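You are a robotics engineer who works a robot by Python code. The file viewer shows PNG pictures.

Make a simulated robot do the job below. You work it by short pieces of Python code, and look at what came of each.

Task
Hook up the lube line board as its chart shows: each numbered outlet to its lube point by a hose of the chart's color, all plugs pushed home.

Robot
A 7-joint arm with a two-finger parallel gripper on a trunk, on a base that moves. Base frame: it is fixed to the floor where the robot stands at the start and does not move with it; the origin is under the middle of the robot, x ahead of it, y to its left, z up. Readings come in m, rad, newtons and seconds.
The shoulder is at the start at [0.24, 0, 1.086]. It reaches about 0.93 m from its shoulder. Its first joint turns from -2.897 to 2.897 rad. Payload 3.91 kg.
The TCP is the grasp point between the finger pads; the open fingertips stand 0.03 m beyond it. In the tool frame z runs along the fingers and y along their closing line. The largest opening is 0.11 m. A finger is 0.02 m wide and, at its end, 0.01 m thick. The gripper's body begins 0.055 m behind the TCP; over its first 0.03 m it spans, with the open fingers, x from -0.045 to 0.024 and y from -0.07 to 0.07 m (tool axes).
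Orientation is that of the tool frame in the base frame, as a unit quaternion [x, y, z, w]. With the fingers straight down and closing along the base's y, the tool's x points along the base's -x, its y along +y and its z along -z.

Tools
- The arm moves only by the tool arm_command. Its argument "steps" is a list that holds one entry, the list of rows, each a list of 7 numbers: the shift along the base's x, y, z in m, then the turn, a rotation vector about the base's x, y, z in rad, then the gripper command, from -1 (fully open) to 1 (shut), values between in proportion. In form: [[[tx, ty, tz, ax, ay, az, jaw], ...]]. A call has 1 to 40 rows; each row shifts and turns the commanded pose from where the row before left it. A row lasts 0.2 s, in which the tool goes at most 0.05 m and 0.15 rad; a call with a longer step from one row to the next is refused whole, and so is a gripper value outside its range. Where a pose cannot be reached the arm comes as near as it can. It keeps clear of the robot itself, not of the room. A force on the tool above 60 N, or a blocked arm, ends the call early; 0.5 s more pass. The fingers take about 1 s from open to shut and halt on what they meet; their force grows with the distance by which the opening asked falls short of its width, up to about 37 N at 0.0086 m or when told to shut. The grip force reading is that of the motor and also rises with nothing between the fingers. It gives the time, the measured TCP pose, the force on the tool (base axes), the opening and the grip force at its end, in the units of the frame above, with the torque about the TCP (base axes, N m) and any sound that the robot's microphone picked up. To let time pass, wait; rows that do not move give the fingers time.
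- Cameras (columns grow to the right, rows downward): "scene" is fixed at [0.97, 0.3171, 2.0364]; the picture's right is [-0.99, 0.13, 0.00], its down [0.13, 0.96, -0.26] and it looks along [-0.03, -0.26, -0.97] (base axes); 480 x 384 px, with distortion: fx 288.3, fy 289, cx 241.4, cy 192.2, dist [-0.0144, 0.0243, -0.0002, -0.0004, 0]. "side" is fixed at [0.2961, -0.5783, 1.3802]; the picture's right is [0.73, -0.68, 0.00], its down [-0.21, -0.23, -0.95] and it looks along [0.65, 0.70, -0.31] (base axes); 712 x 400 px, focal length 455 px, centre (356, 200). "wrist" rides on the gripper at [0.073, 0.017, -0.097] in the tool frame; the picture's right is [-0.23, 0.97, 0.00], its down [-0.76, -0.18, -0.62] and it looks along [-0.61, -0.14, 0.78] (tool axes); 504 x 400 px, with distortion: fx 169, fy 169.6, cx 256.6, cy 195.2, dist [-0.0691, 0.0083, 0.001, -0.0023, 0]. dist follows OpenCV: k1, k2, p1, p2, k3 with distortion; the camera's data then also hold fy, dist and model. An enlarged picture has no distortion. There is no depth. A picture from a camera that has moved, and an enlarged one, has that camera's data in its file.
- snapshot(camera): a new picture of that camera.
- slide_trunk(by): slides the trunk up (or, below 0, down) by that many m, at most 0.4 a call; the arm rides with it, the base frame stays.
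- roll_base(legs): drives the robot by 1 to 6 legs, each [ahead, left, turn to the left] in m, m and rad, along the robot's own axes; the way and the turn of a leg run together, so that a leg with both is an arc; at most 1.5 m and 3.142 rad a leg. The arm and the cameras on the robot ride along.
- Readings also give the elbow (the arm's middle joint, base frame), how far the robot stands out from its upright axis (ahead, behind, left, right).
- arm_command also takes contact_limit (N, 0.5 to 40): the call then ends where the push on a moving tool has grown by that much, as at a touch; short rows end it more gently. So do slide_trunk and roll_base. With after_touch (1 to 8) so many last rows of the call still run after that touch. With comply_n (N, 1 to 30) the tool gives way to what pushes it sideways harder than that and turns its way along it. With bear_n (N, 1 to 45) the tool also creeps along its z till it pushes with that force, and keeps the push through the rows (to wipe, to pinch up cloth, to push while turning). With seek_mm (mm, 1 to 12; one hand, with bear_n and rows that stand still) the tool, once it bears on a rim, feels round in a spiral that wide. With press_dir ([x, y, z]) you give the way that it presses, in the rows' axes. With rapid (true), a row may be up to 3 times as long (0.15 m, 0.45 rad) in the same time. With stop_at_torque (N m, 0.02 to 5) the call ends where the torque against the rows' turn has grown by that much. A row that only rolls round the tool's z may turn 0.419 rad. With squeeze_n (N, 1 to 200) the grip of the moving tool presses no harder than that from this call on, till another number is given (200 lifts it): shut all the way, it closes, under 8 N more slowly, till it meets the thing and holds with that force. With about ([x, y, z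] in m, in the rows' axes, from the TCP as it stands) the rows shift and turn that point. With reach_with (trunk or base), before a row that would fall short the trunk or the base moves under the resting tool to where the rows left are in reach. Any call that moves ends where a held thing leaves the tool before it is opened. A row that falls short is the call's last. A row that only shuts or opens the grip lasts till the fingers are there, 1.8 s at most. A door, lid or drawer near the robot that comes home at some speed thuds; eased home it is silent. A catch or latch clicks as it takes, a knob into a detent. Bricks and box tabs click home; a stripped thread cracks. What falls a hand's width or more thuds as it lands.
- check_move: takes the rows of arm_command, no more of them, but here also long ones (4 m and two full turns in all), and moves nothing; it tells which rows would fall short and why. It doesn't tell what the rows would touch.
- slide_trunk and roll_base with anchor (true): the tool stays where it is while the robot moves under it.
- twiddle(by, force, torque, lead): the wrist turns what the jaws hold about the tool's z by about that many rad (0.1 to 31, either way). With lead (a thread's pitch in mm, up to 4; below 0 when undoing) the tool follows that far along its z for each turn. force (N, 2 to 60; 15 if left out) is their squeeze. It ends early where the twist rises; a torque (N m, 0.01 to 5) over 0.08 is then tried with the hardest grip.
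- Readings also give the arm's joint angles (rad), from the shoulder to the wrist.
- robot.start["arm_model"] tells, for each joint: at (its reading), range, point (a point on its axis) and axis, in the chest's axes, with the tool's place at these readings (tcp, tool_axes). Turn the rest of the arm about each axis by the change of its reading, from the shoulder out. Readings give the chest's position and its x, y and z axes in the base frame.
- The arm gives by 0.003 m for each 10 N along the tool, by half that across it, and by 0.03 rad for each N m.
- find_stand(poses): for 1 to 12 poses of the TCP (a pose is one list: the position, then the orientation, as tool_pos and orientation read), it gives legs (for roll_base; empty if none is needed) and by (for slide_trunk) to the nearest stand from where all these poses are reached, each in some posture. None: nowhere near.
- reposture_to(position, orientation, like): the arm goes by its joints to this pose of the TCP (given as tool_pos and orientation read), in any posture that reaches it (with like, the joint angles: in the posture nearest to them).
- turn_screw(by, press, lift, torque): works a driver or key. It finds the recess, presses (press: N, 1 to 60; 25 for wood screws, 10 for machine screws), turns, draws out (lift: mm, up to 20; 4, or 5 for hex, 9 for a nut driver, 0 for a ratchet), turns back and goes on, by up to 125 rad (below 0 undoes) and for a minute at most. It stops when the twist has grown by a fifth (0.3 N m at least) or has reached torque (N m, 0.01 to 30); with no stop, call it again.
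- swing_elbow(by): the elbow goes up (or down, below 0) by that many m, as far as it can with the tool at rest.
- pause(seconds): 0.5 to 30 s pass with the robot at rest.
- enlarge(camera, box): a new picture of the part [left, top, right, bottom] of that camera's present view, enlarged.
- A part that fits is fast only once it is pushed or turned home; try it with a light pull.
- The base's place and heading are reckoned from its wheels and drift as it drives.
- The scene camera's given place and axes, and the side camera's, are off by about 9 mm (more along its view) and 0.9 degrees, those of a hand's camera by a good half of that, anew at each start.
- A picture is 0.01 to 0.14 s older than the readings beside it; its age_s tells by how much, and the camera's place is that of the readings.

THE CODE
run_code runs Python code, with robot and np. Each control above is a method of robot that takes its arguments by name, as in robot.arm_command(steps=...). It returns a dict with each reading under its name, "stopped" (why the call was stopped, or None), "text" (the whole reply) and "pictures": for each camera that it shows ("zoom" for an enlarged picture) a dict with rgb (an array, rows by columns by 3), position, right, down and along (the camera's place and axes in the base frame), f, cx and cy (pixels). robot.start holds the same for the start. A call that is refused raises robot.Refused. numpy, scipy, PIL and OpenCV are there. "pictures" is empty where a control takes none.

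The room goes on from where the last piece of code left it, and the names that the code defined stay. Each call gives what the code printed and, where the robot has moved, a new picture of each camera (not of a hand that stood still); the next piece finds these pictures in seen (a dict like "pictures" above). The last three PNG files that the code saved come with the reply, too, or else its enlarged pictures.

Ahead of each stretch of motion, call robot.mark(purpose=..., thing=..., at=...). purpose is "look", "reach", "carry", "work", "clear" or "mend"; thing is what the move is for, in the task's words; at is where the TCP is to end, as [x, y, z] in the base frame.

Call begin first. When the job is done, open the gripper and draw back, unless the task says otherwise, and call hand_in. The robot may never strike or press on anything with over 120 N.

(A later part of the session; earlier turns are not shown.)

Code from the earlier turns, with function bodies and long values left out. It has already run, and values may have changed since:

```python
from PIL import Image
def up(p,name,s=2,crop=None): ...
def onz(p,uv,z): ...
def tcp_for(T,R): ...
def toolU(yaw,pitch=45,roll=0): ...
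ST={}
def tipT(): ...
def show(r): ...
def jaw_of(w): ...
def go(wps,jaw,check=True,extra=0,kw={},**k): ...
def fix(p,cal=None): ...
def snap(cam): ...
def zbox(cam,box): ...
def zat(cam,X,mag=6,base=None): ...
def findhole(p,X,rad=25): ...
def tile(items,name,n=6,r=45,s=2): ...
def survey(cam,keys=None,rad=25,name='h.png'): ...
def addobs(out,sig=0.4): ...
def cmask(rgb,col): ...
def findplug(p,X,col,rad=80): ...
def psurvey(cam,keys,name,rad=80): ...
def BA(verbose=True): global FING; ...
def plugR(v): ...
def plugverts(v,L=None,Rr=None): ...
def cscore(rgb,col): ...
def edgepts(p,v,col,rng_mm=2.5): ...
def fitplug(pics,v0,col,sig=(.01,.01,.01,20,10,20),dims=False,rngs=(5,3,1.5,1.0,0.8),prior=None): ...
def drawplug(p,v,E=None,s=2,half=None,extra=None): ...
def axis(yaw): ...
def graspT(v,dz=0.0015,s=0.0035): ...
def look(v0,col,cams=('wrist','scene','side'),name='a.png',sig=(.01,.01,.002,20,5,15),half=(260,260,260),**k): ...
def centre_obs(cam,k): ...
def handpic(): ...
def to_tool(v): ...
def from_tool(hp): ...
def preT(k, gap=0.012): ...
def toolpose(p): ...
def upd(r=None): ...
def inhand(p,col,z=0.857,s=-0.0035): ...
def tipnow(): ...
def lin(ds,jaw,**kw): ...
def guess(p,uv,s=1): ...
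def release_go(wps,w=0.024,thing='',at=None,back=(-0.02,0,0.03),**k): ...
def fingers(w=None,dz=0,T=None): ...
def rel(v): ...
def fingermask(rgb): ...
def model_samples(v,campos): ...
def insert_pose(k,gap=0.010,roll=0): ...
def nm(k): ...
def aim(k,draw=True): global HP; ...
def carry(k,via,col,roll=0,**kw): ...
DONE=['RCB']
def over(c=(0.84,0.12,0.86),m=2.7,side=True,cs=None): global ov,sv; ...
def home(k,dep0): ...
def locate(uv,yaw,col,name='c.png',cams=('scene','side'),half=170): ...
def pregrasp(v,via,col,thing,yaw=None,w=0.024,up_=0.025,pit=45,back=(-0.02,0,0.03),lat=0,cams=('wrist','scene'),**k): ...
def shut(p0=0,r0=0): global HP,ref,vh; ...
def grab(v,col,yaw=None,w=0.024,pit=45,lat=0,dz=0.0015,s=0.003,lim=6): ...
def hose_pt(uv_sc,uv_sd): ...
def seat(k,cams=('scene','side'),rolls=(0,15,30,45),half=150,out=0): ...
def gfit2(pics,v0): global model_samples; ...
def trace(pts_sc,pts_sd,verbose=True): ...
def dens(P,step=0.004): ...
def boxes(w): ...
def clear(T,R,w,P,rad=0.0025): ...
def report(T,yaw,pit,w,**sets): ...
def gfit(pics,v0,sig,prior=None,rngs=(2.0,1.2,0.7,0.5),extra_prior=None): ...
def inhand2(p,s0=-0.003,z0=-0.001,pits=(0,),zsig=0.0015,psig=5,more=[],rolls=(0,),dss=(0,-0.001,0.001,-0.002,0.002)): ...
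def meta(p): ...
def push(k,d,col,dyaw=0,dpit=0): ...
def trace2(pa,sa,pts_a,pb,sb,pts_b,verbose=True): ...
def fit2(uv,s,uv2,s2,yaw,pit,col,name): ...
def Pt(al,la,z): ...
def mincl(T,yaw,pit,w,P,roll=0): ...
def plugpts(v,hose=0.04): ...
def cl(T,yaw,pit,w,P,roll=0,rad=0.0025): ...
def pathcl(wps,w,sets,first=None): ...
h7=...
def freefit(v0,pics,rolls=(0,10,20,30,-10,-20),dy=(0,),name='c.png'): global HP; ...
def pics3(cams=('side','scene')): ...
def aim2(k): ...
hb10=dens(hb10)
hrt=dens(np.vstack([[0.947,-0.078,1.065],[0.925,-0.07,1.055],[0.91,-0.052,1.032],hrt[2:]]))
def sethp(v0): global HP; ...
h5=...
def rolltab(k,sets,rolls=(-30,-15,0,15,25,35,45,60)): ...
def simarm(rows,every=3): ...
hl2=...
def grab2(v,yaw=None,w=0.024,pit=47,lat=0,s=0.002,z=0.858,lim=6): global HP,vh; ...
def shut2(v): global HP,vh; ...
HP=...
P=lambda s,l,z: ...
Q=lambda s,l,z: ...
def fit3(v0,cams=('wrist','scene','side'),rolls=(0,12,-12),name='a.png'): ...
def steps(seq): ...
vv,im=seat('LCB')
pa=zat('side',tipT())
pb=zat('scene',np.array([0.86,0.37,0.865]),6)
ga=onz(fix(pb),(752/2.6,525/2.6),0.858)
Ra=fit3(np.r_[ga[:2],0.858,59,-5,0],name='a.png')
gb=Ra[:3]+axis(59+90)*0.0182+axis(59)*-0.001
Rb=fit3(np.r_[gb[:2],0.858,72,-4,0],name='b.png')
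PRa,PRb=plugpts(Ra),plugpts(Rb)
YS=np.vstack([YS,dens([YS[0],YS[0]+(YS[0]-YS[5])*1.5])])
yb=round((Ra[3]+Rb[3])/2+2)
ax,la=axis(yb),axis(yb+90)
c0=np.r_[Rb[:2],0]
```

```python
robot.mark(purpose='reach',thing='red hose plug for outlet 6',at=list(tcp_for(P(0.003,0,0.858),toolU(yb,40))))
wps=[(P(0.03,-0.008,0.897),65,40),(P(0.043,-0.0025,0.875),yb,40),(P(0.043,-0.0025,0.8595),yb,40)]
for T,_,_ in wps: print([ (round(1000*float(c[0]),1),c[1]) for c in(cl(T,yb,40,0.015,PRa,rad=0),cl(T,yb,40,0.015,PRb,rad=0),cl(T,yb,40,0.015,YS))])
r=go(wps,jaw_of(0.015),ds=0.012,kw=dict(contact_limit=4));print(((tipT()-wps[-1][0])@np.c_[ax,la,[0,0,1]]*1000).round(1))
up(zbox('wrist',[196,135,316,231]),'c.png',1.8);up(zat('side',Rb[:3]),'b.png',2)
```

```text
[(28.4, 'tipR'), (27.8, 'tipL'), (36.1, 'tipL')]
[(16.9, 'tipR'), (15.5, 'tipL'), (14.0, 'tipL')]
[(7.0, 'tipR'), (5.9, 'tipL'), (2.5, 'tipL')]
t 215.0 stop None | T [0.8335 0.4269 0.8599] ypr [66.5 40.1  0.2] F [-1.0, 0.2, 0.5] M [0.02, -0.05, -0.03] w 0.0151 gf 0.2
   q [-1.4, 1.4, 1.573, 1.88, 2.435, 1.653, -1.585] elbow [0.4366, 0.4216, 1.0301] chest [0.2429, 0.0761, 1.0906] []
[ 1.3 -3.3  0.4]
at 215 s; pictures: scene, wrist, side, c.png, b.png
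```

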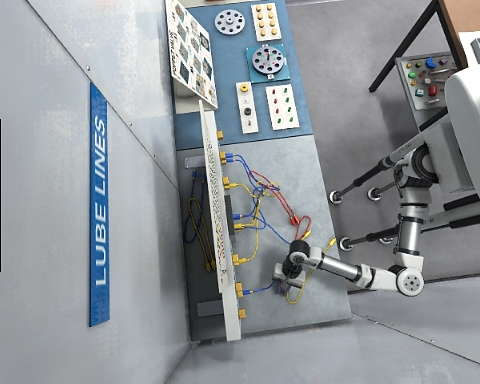

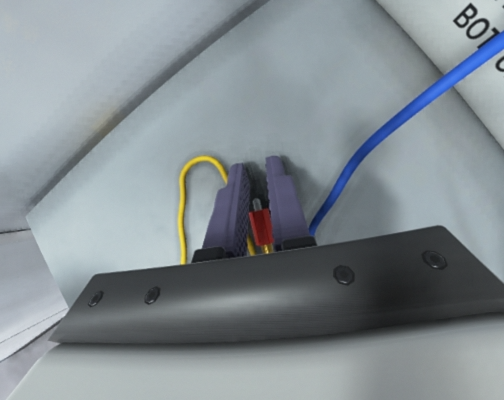

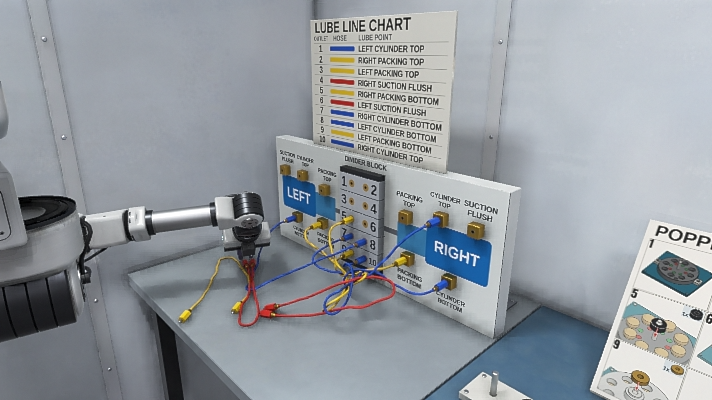

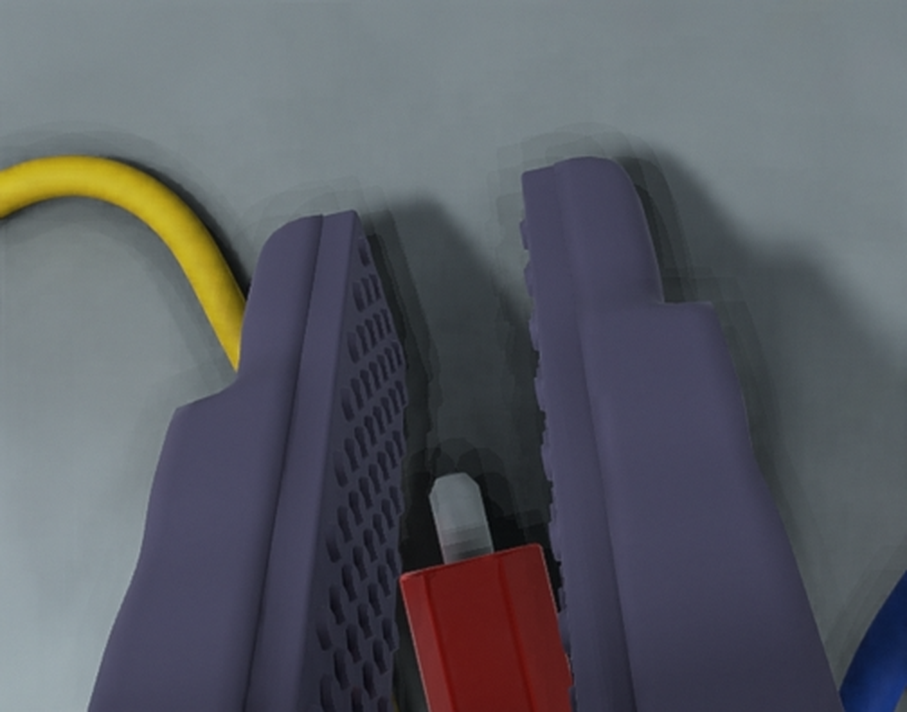

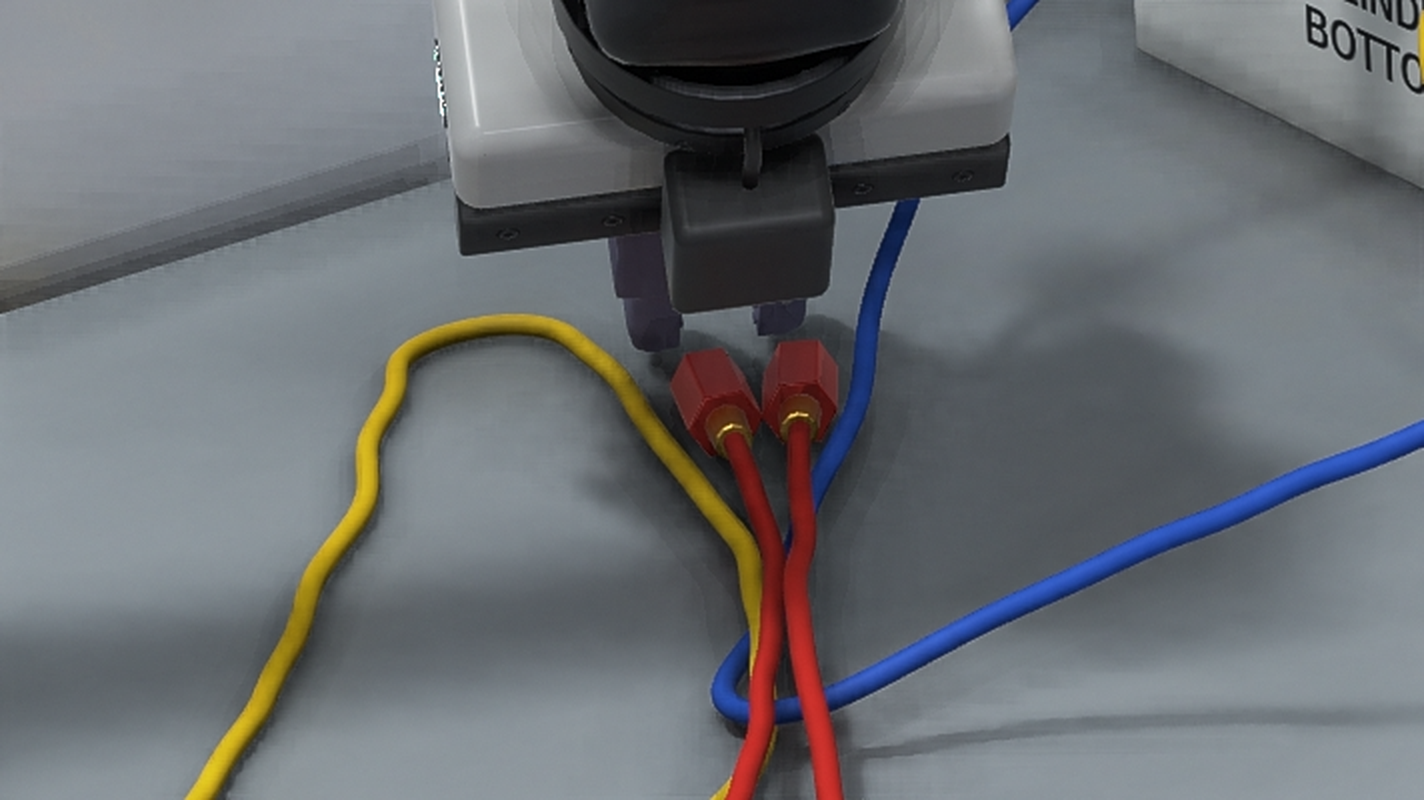

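```python
Rb=fit3(Rb.copy(),name='a.png');c0=np.r_[Rb[:2],0];print('T',((tipT()-c0)@np.c_[ax,la]*1000).round(1))
z=0.8574
seq=[(P(0.043,-0.001,z),0.015),(P(0.038,0.004,z),0.015),(P(0.032,0.0042,z),0.015),(P(0.0275,0.0036,z),0.015),(P(0.027,0.002,z),0.024),(P(0.026,0.0,z),0.034),(P(0.025,-0.002,z),0.044),(P(0.025,-0.002,z),0.044)]
r=upd(robot.arm_command(steps=[steps(seq)],contact_limit=4));show(r);print(((tipT()-seq[-1][0])@np.c_[ax,la,[0,0,1]]*1000).round(1))
up(zbox('wrist',[186,125,326,237]),'c.png',1.8);up(zat('side',Rb[:3]),'b.png',2)
```

```text
fit [ 0.8116  0.3885  0.857  69.2073 -2.3626  0.0974] rel [-43.9   4.7  -2.9] 0.48 215
T [43.8 -5.1]
t 217.0 stop None | T [0.8211 0.4101 0.8579] ypr [66.6 40.2  0.1] F [0.5, 0.2, 0.3] M [-0.01, 0.0, 0.03] w 0.044 gf 0.1
   q [-1.414, 1.389, 1.585, 1.943, 2.445, 1.686, -1.621] elbow [0.4322, 0.4214, 1.0246] chest [0.2429, 0.0761, 1.0906] []
[-1.4  1.7  0.5]
at 217 s; pictures: scene, wrist, side, a.png, c.png, b.png
```

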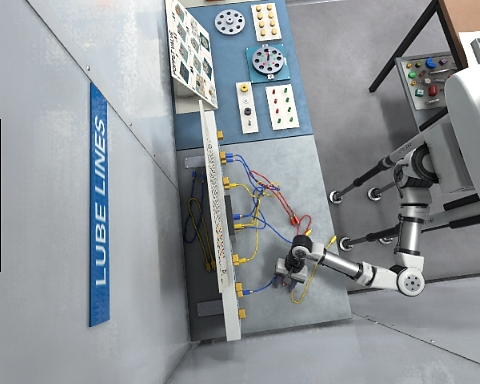

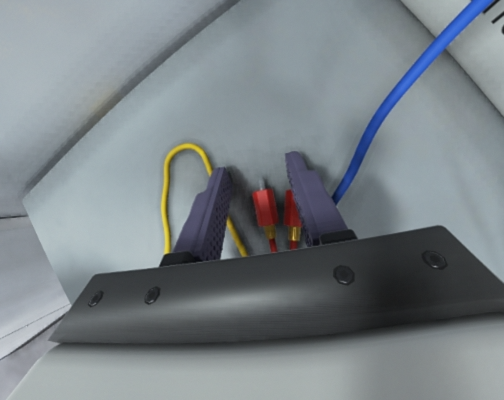

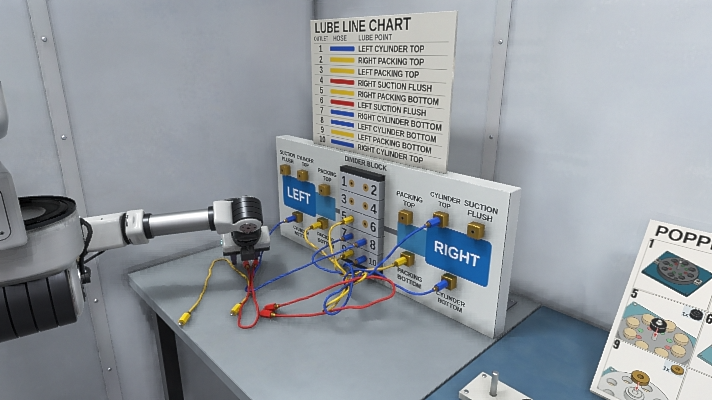

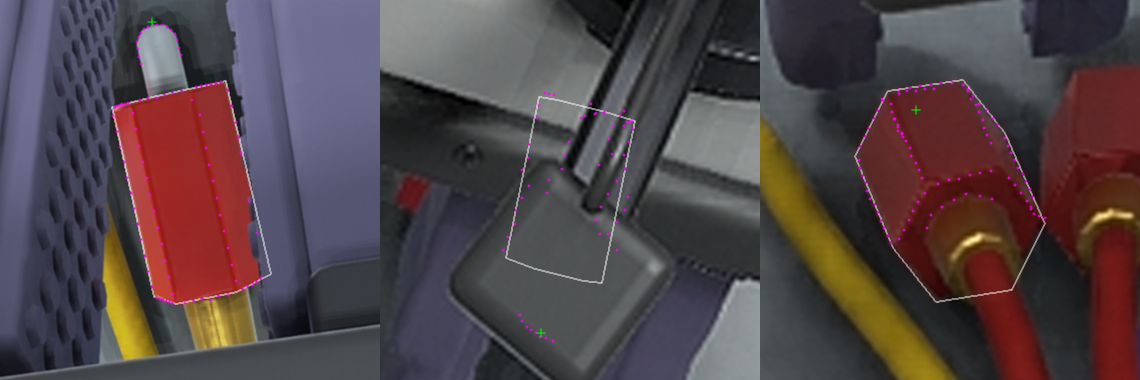

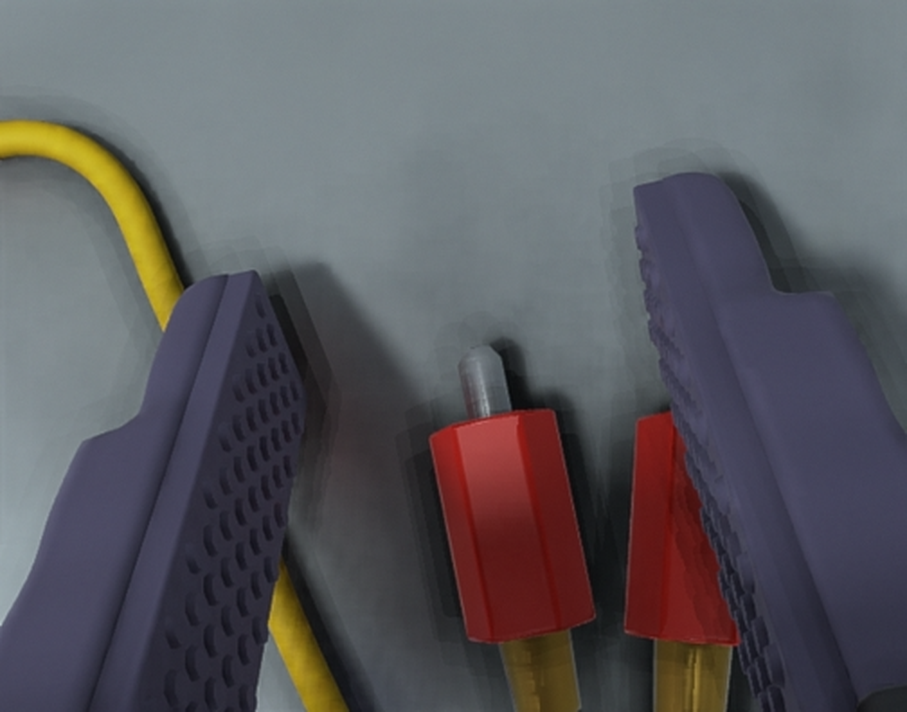

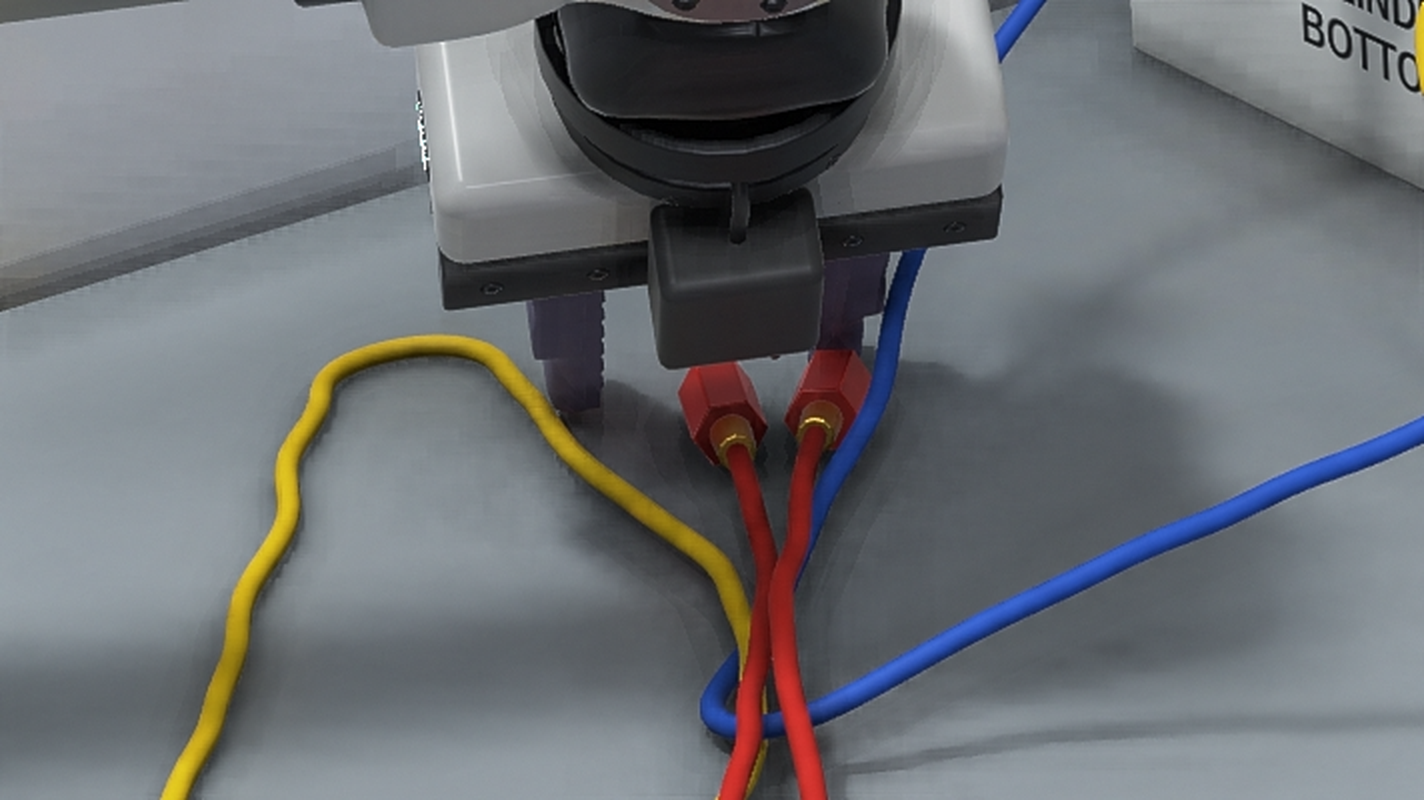

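```python
seq=[(P(0.0255,0.005,z),0.036),(P(0.0255,0.012,z),0.026),(P(0.0255,0.018,z),0.0195),(P(0.0255,0.019,z),0.0195)]
r=upd(robot.arm_command(steps=[steps(seq)],contact_limit=4));show(r);print(((tipT()-seq[-1][0])@np.c_[ax,la,[0,0,1]]*1000).round(1))
up(zbox('wrist',[186,125,326,237]),'c.png',1.8);pa=zat('side',Rb[:3]);up(pa,'b.png',2)
Rb=fit3(np.r_[(c0+la*0.0065)[:2],0.857,74,-2,0],cams=('wrist','side'),name='a.png')
```

```text
t 218.5 stop None | T [0.8055 0.4202 0.8571] ypr [66.7 40.2  0.1] F [-0.4, -0.6, 0.3] M [0.02, -0.02, 0.0] w 0.0196 gf 0.2
   q [-1.466, 1.389, 1.592, 1.979, 2.447, 1.676, -1.611] elbow [0.4136, 0.4235, 1.0221] chest [0.2428, 0.0761, 1.0906] []
[ 1.3 -0.9 -0.3]
fit [ 0.8039  0.3895  0.8563 72.0047 -3.766  32.4458] rel [-28.9 -10.8  -0.8] 0.58 86
at 219 s; pictures: scene, wrist, side, c.png, b.png, a.png
```

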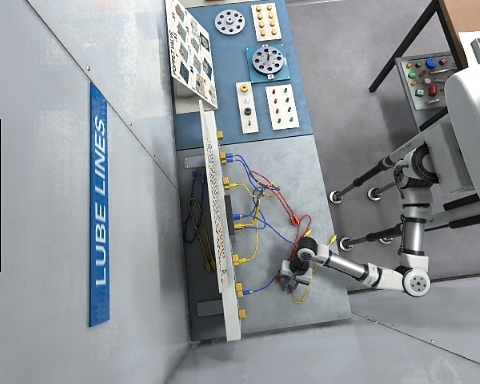

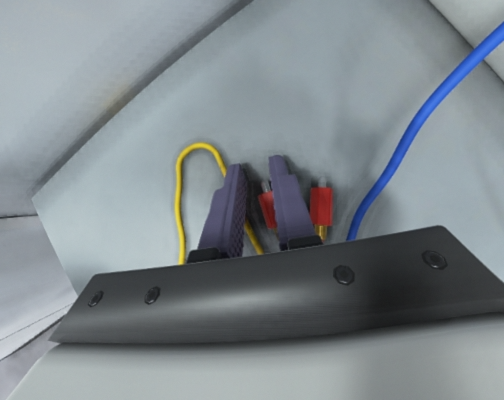

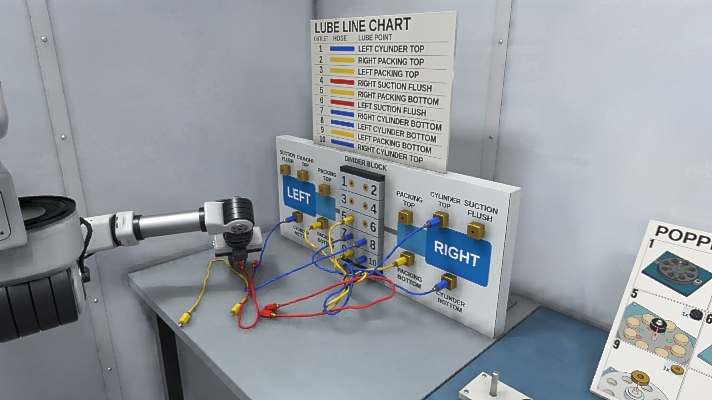

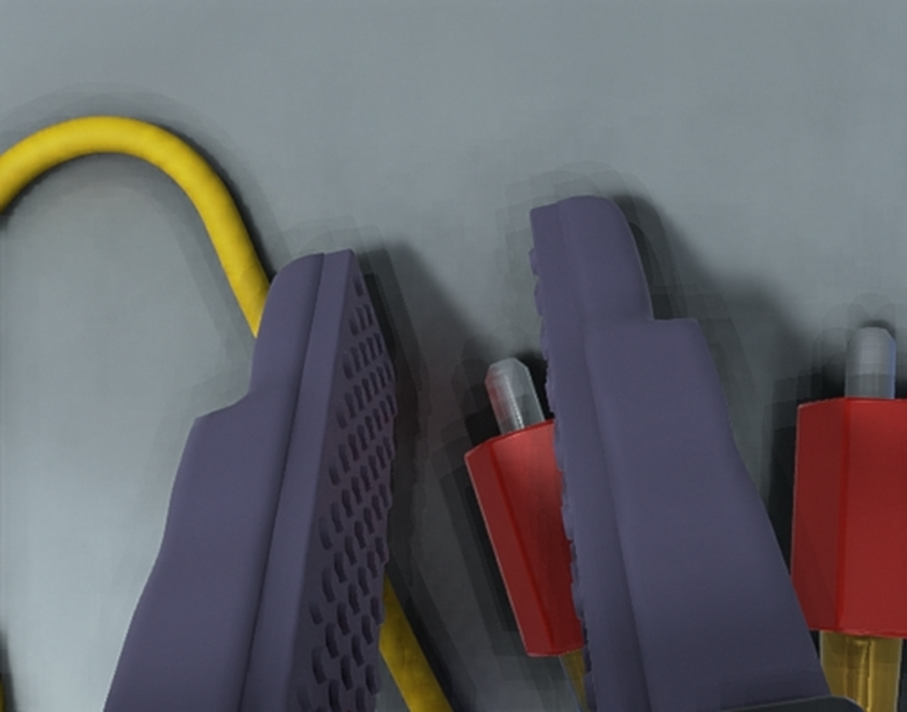

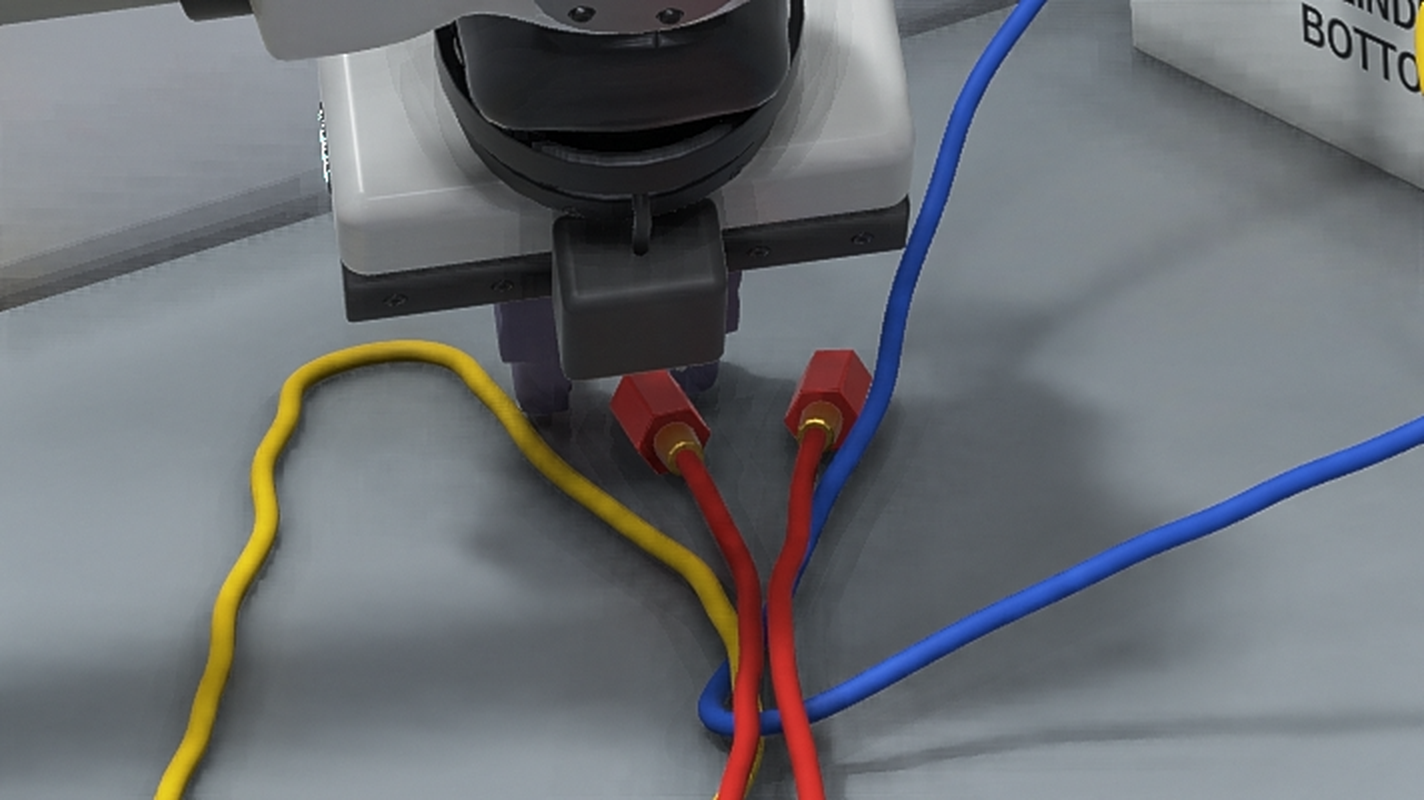

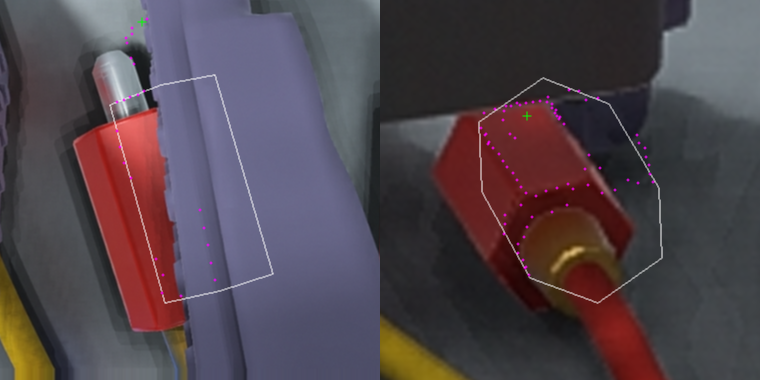

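```python
Rb=fit3(np.r_[(Rb[:3]+la*0.004-ax*0.002)[:2],0.857,77,-2,0],cams=('wrist','side'),rolls=(0,-10,10),name='a.png')
yy=Rb[3];cR=np.r_[Rb[:2],0];W=lambda s,l,z:cR+axis(yy)*s+axis(yy+90)*l+[0,0,z]
print(((tipT()-cR)@np.c_[axis(yy),axis(yy+90)]*1000).round(1))
```

```text
fit [ 0.7987  0.3885  0.8568 73.9162 -2.2019 -0.5829] rel [-31.8  -6.3  -0.3] 0.67 129
[32.4  2.3]
at 219 s; pictures: a.png
```

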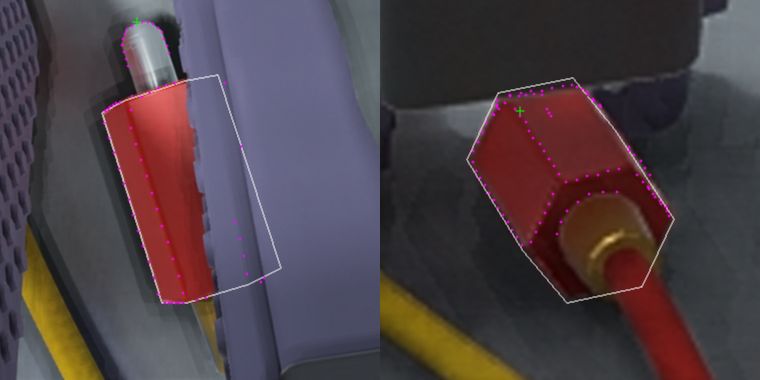

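```python
r=go([(W(0.027,-0.0018,0.858),yy-2,42),(W(0.014,-0.0018,0.858),yy,44),(W(0.003,-0.0018,0.858),yy,45)],jaw_of(0.023),ds=0.008,kw=dict(contact_limit=4))
print(((tipT()-cR)@np.c_[axis(yy),axis(yy+90),[0,0,1]]*1000).round(1))
Rb=fit3(Rb.copy(),cams=('wrist','side'),rolls=(0,),name='a.png')
if not r['stopped'] and abs(rel(Rb)[0]+0.003)<0.005: print(shut2(Rb))
```

```text
t 220.4 stop None | T [0.8016 0.3911 0.8562] ypr [73.9 45.   0.1] F [-0.1, 0.3, 0.3] M [0.01, -0.02, 0.03] w 0.0225 gf 0.1
   q [-1.356, 1.552, 1.737, 2.009, 2.386, 1.731, -1.941] elbow [0.4523, 0.4217, 1.0768] chest [0.2433, 0.0767, 1.0913] []
[  3.3  -2.  856.2]
fit [ 0.7987  0.3877  0.8564 74.4571 -3.5849 -2.5868] rel [-4.1  1.8  0.2] 0.62 131
t 221.2 stop None | T [0.8017 0.3913 0.8559] ypr [73.9 45.   0.1] F [0.0, -0.2, -0.6] M [0.04, 0.02, -0.03] w 0.0146 gf 36.7
   q [-1.356, 1.552, 1.735, 2.009, 2.386, 1.731, -1.941] elbow [0.4523, 0.4217, 1.0768] chest [0.2435, 0.0767, 1.0912] []
fit [ 0.8004  0.387   0.8567 73.8541 -3.438  -4.0998] rel [-4.5  0.   0.8] med 0.47 158
True
at 221 s; pictures: scene, wrist, side, a.png, c.png
```

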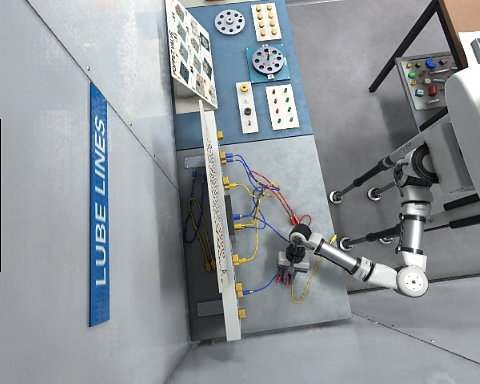

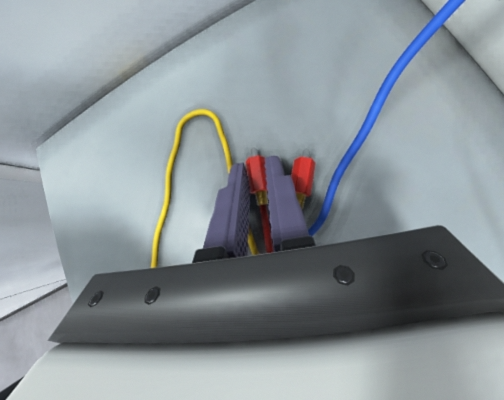

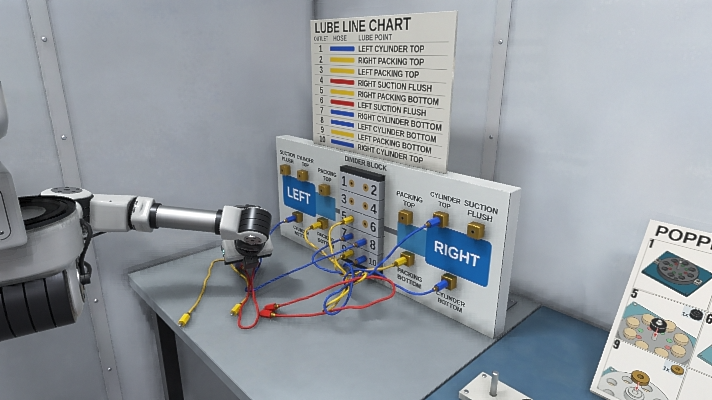

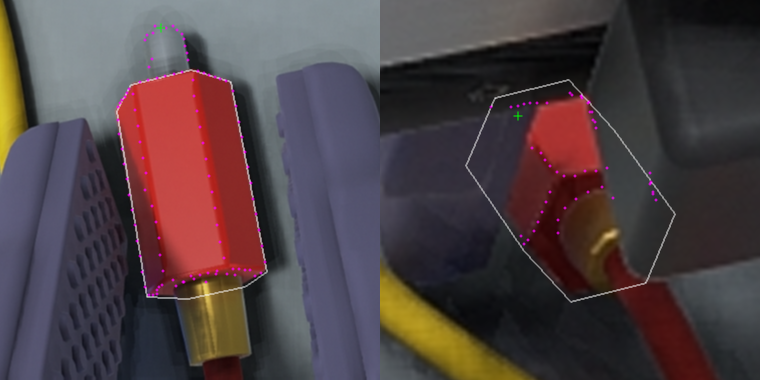

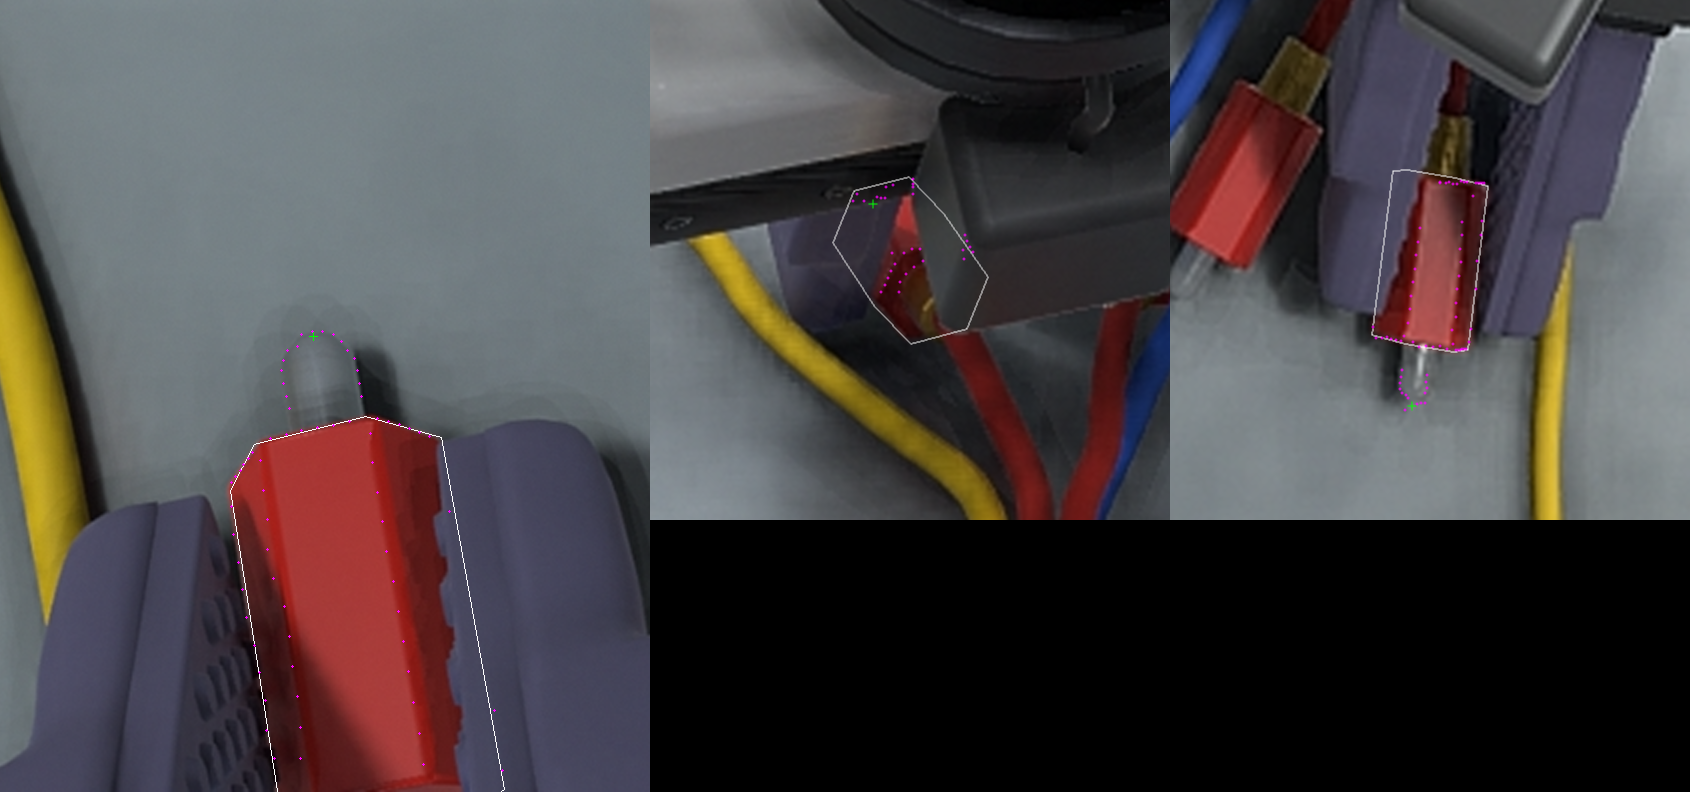

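```python
h8=dens([(0.98,0.123,0.956),(0.944,0.123,0.955),(0.91,0.127,0.952),(0.87,0.15,0.94),(0.82,0.19,0.905),(0.775,0.22,0.875)])
rolltab('6',dict(h5=h5,h7=h7,h8=h8,hb10=hb10,hrt=hrt),rolls=(0,10,20))
ip=insert_pose('6',roll=10)
via=[([0.805,0.385,0.895],70,45,0),([0.838,0.325,0.97],48,46,2),([0.872,0.23,1.035],24,47,6),([0.90,0.145,1.045],7,48,10),([0.932,0.122,1.018],ip[1],ip[2],10)]
pathcl(via+[ip],0.015,dict(h5=h5,h8=h8,hl=hl2,hb10=hb10))
d=carry('6',via,'red',roll=10)
HP,vh=freefit(from_tool(HP),pics3(),rolls=(from_tool(HP)[5],),name='c.png');d=aim2('6')
over((0.8,0.26,0.88),2.7)
```

```text
roll 0 housing [0.908 0.123 1.056]  ||  || 
roll 10 housing [0.908 0.113 1.055]  ||  || 
roll 20 housing [0.908 0.103 1.053]  ||  || 
h5 25.2 tipL [ 0.952  0.123  1.     0.586 48.392 10.   ]
h8 34.2 tipR [ 0.952  0.123  1.     0.586 48.392 10.   ]
hl 73.1 tipR [ 0.847  0.304  0.99  41.91  46.251  2.812]
hb10 63.5 housing [ 0.952  0.123  1.     0.586 48.392 10.   ]
t 224.6 stop None | T [0.9531 0.1206 1.004 ] ypr [ 0.6 48.4 10. ] F [-1.3, 0.0, 0.3] M [0.0, 0.0, 0.02] w 0.0145 gf 36.6
   q [-1.065, 1.759, 1.501, 2.028, 2.183, 1.227, -1.054] elbow [0.5434, 0.3695, 1.1587] chest [0.2441, 0.0769, 1.0884] []
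hole-tip mm [ 9.   2.7 -4.1] by map [ 8.7  2.5 -4.1] plug ypr [0.5 0.  5.8]
fit [0.9489 0.1207 1.004  1.0127 0.5541 9.283 ] rel [-4.3  0.1 -0. ] med 0.37 134
hole-tip: wrist [ 8.6  2.3 -3.6] map [ 8.5  2.2 -3.8]
at 225 s; pictures: scene, wrist, side, c.png, a.png, b.png
```

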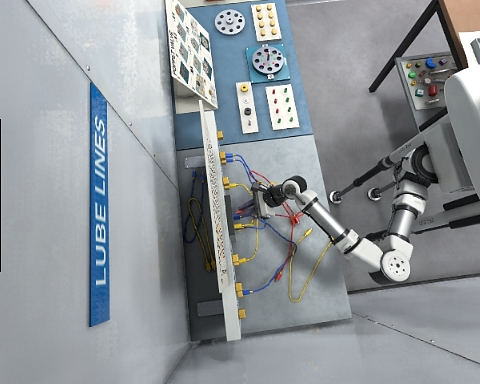

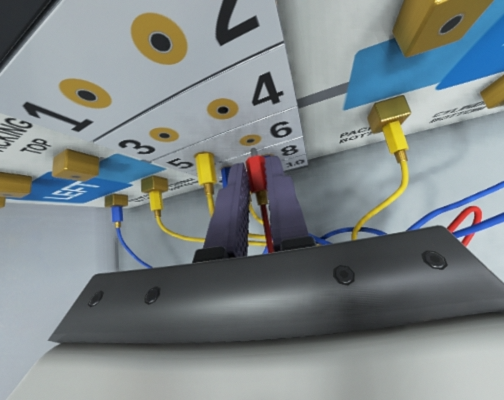

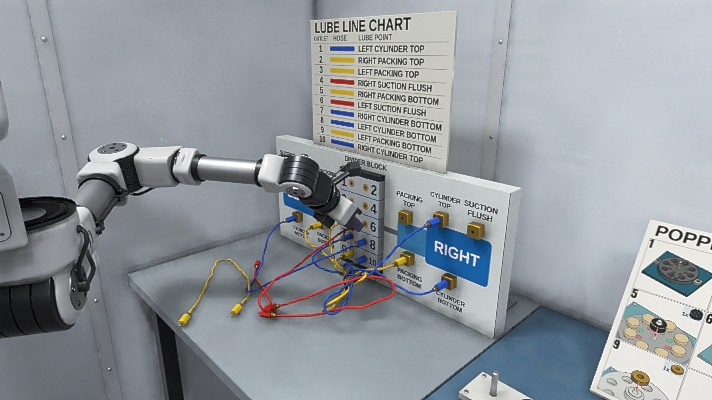

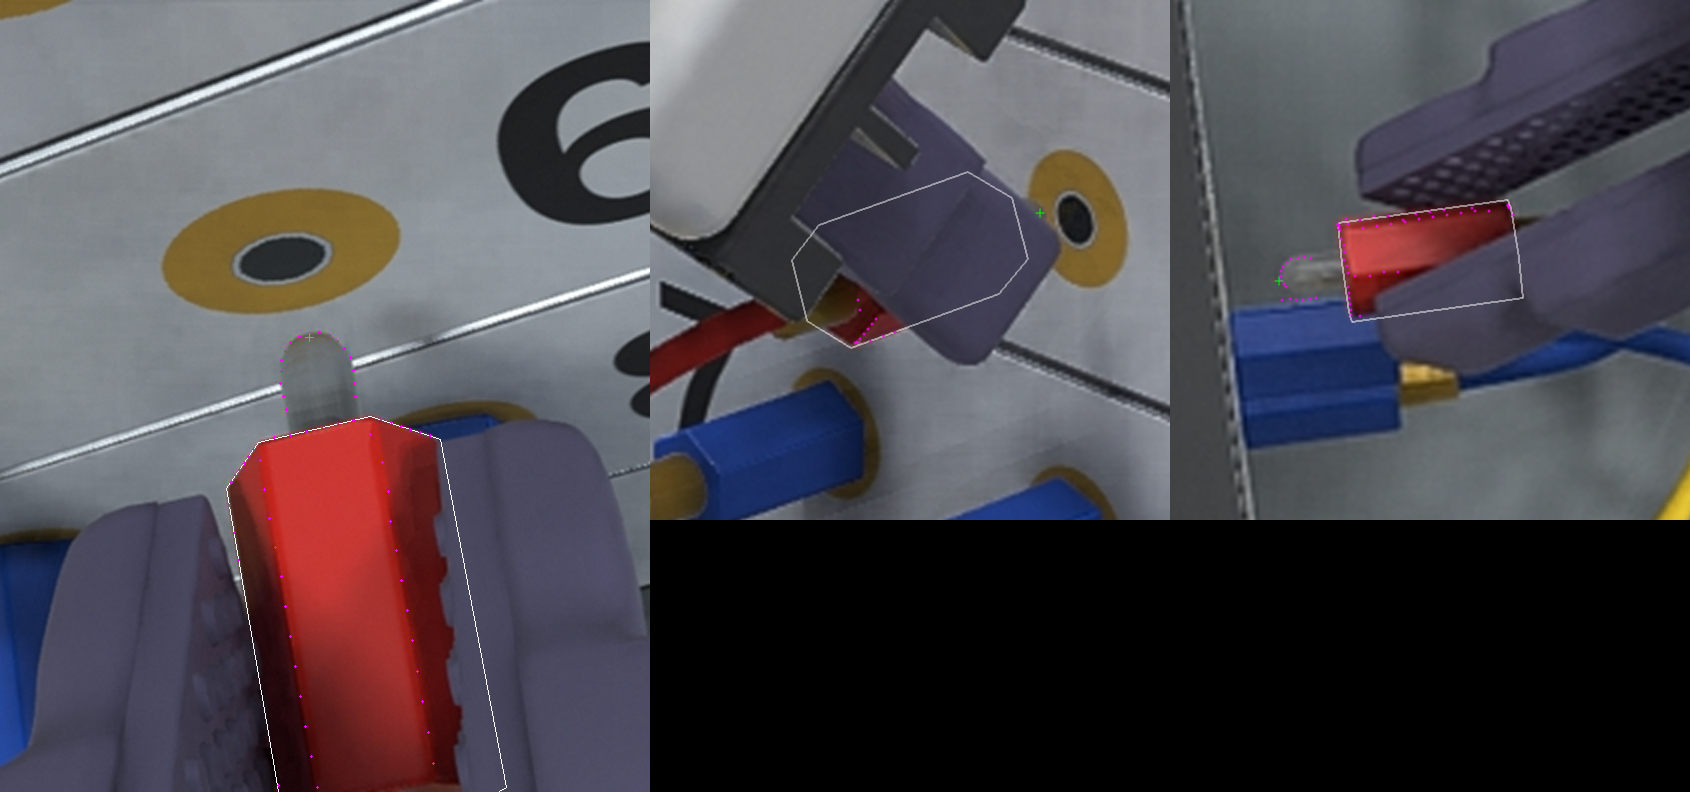

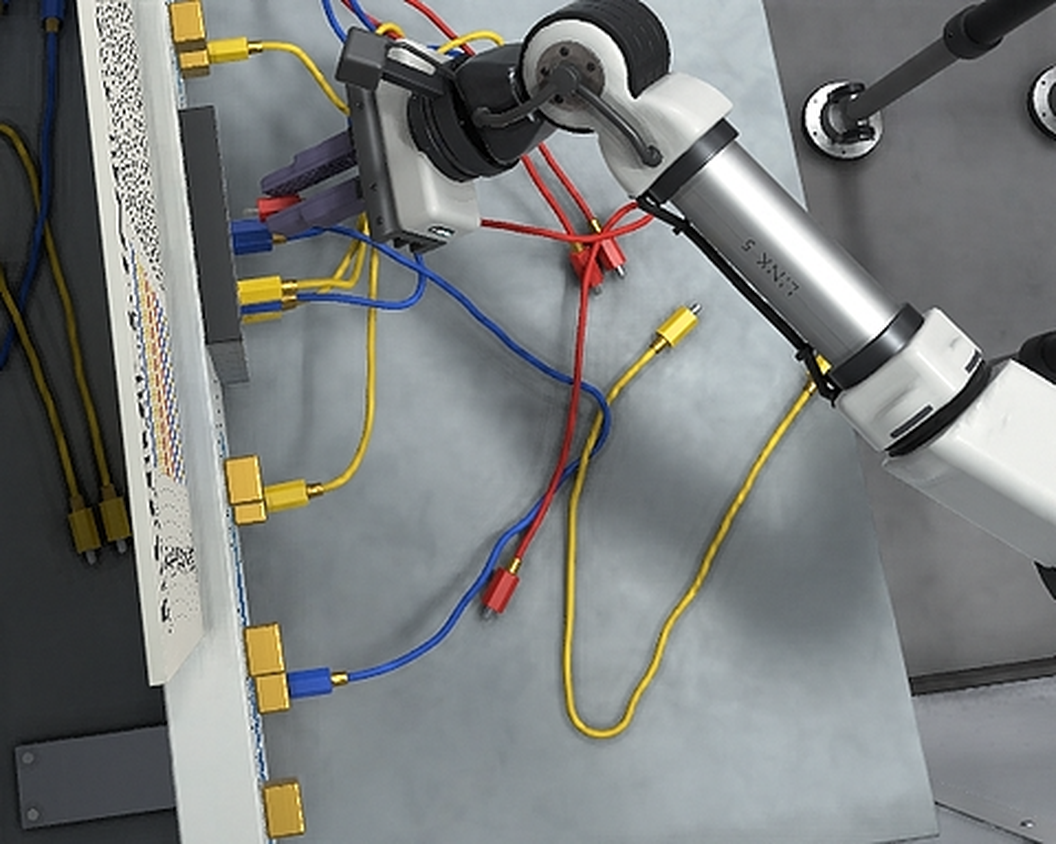

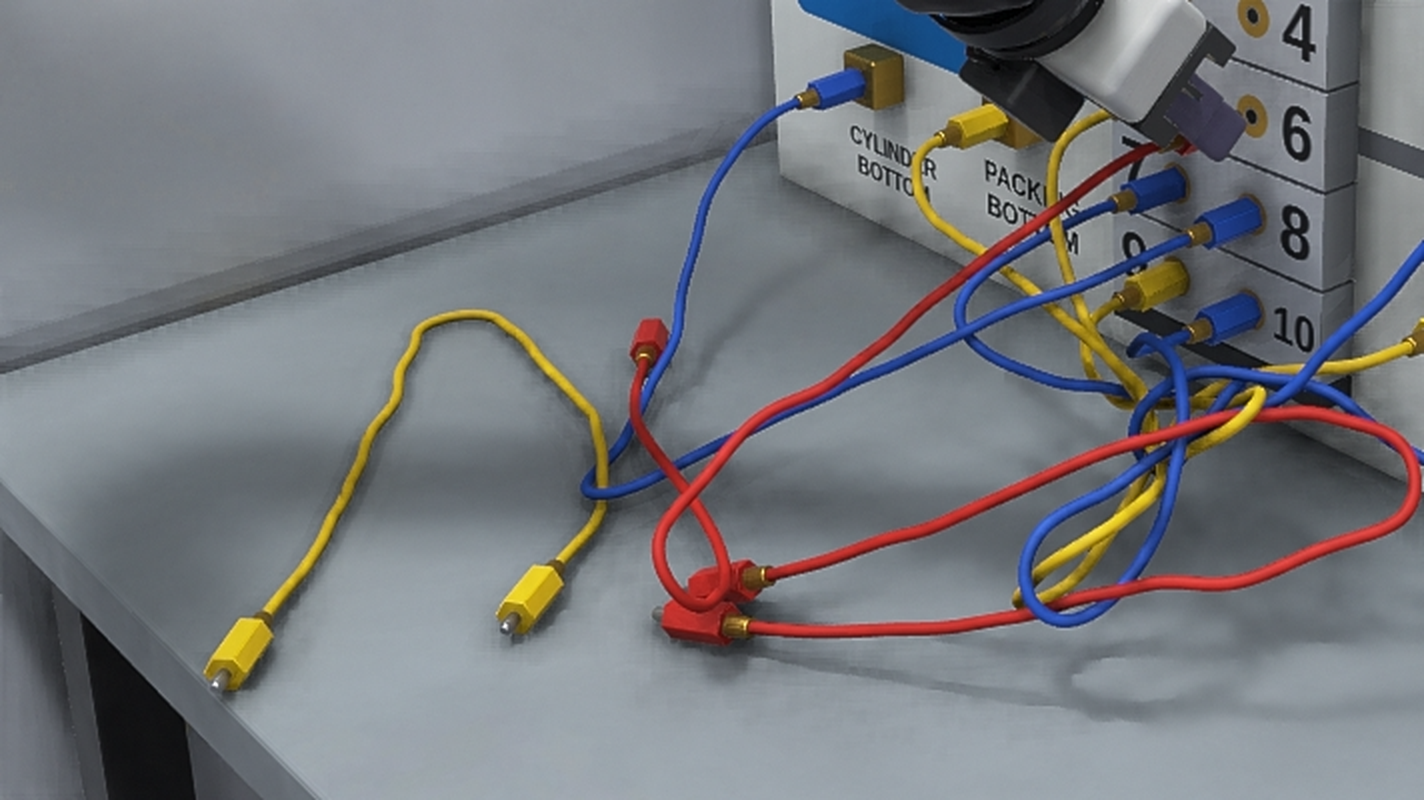

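```python
ok=push('6',d,'red',dyaw=-0.4);print(ok,DONE)
pb=zat('scene',np.array([0.83,0.35,0.865]),6);up(pb,'a.png',2.4);pa=zat('side',np.array([0.81,0.3,0.875]),6);up(pa,'b.png',2)
```

```text
t 225.8 stop None | T [0.9663 0.1236 1.0007] ypr [ 0.  48.1  9.8] F [-5.0, -0.8, -0.3] M [0.0, 0.09, -0.02] w 0.0145 gf 37.0
   q [-1.049, 1.749, 1.511, 1.983, 2.18, 1.203, -1.021] elbow [0.549, 0.3681, 1.154] chest [0.2437, 0.0769, 1.0885] []
   depth 4.5
t 226.8 stop None | T [0.9726 0.1229 0.9987] ypr [ 0.  48.   9.9] F [-11.9, -0.7, 1.0] M [-0.03, 0.24, 0.03] w 0.0145 gf 36.7
   q [-1.035, 1.747, 1.515, 1.958, 2.176, 1.197, -1.009] elbow [0.5508, 0.3632, 1.152] chest [0.2418, 0.0763, 1.0893] [('heard', 'snap')]
   >> heard: snap
   depth 10.8 snap True
t 227.7 stop None | T [0.9706 0.1241 0.9989] ypr [-0.1 49.1 10. ] F [8.5, -2.4, 1.1] M [-0.01, -0.29, -0.11] w 0.0145 gf 36.6
   q [-1.045, 1.754, 1.522, 1.977, 2.196, 1.182, -1.03] elbow [0.5489, 0.3652, 1.1563] chest [0.2442, 0.0759, 1.0892] []
   pull 8.5 depth 8.9
True ['RCB', 'LPB', '9', '7', 'RPB', '5', '10', 'RCT', '8', 'LCB', '6']
at 228 s; pictures: scene, wrist, side, in.png, a.png, b.png
```

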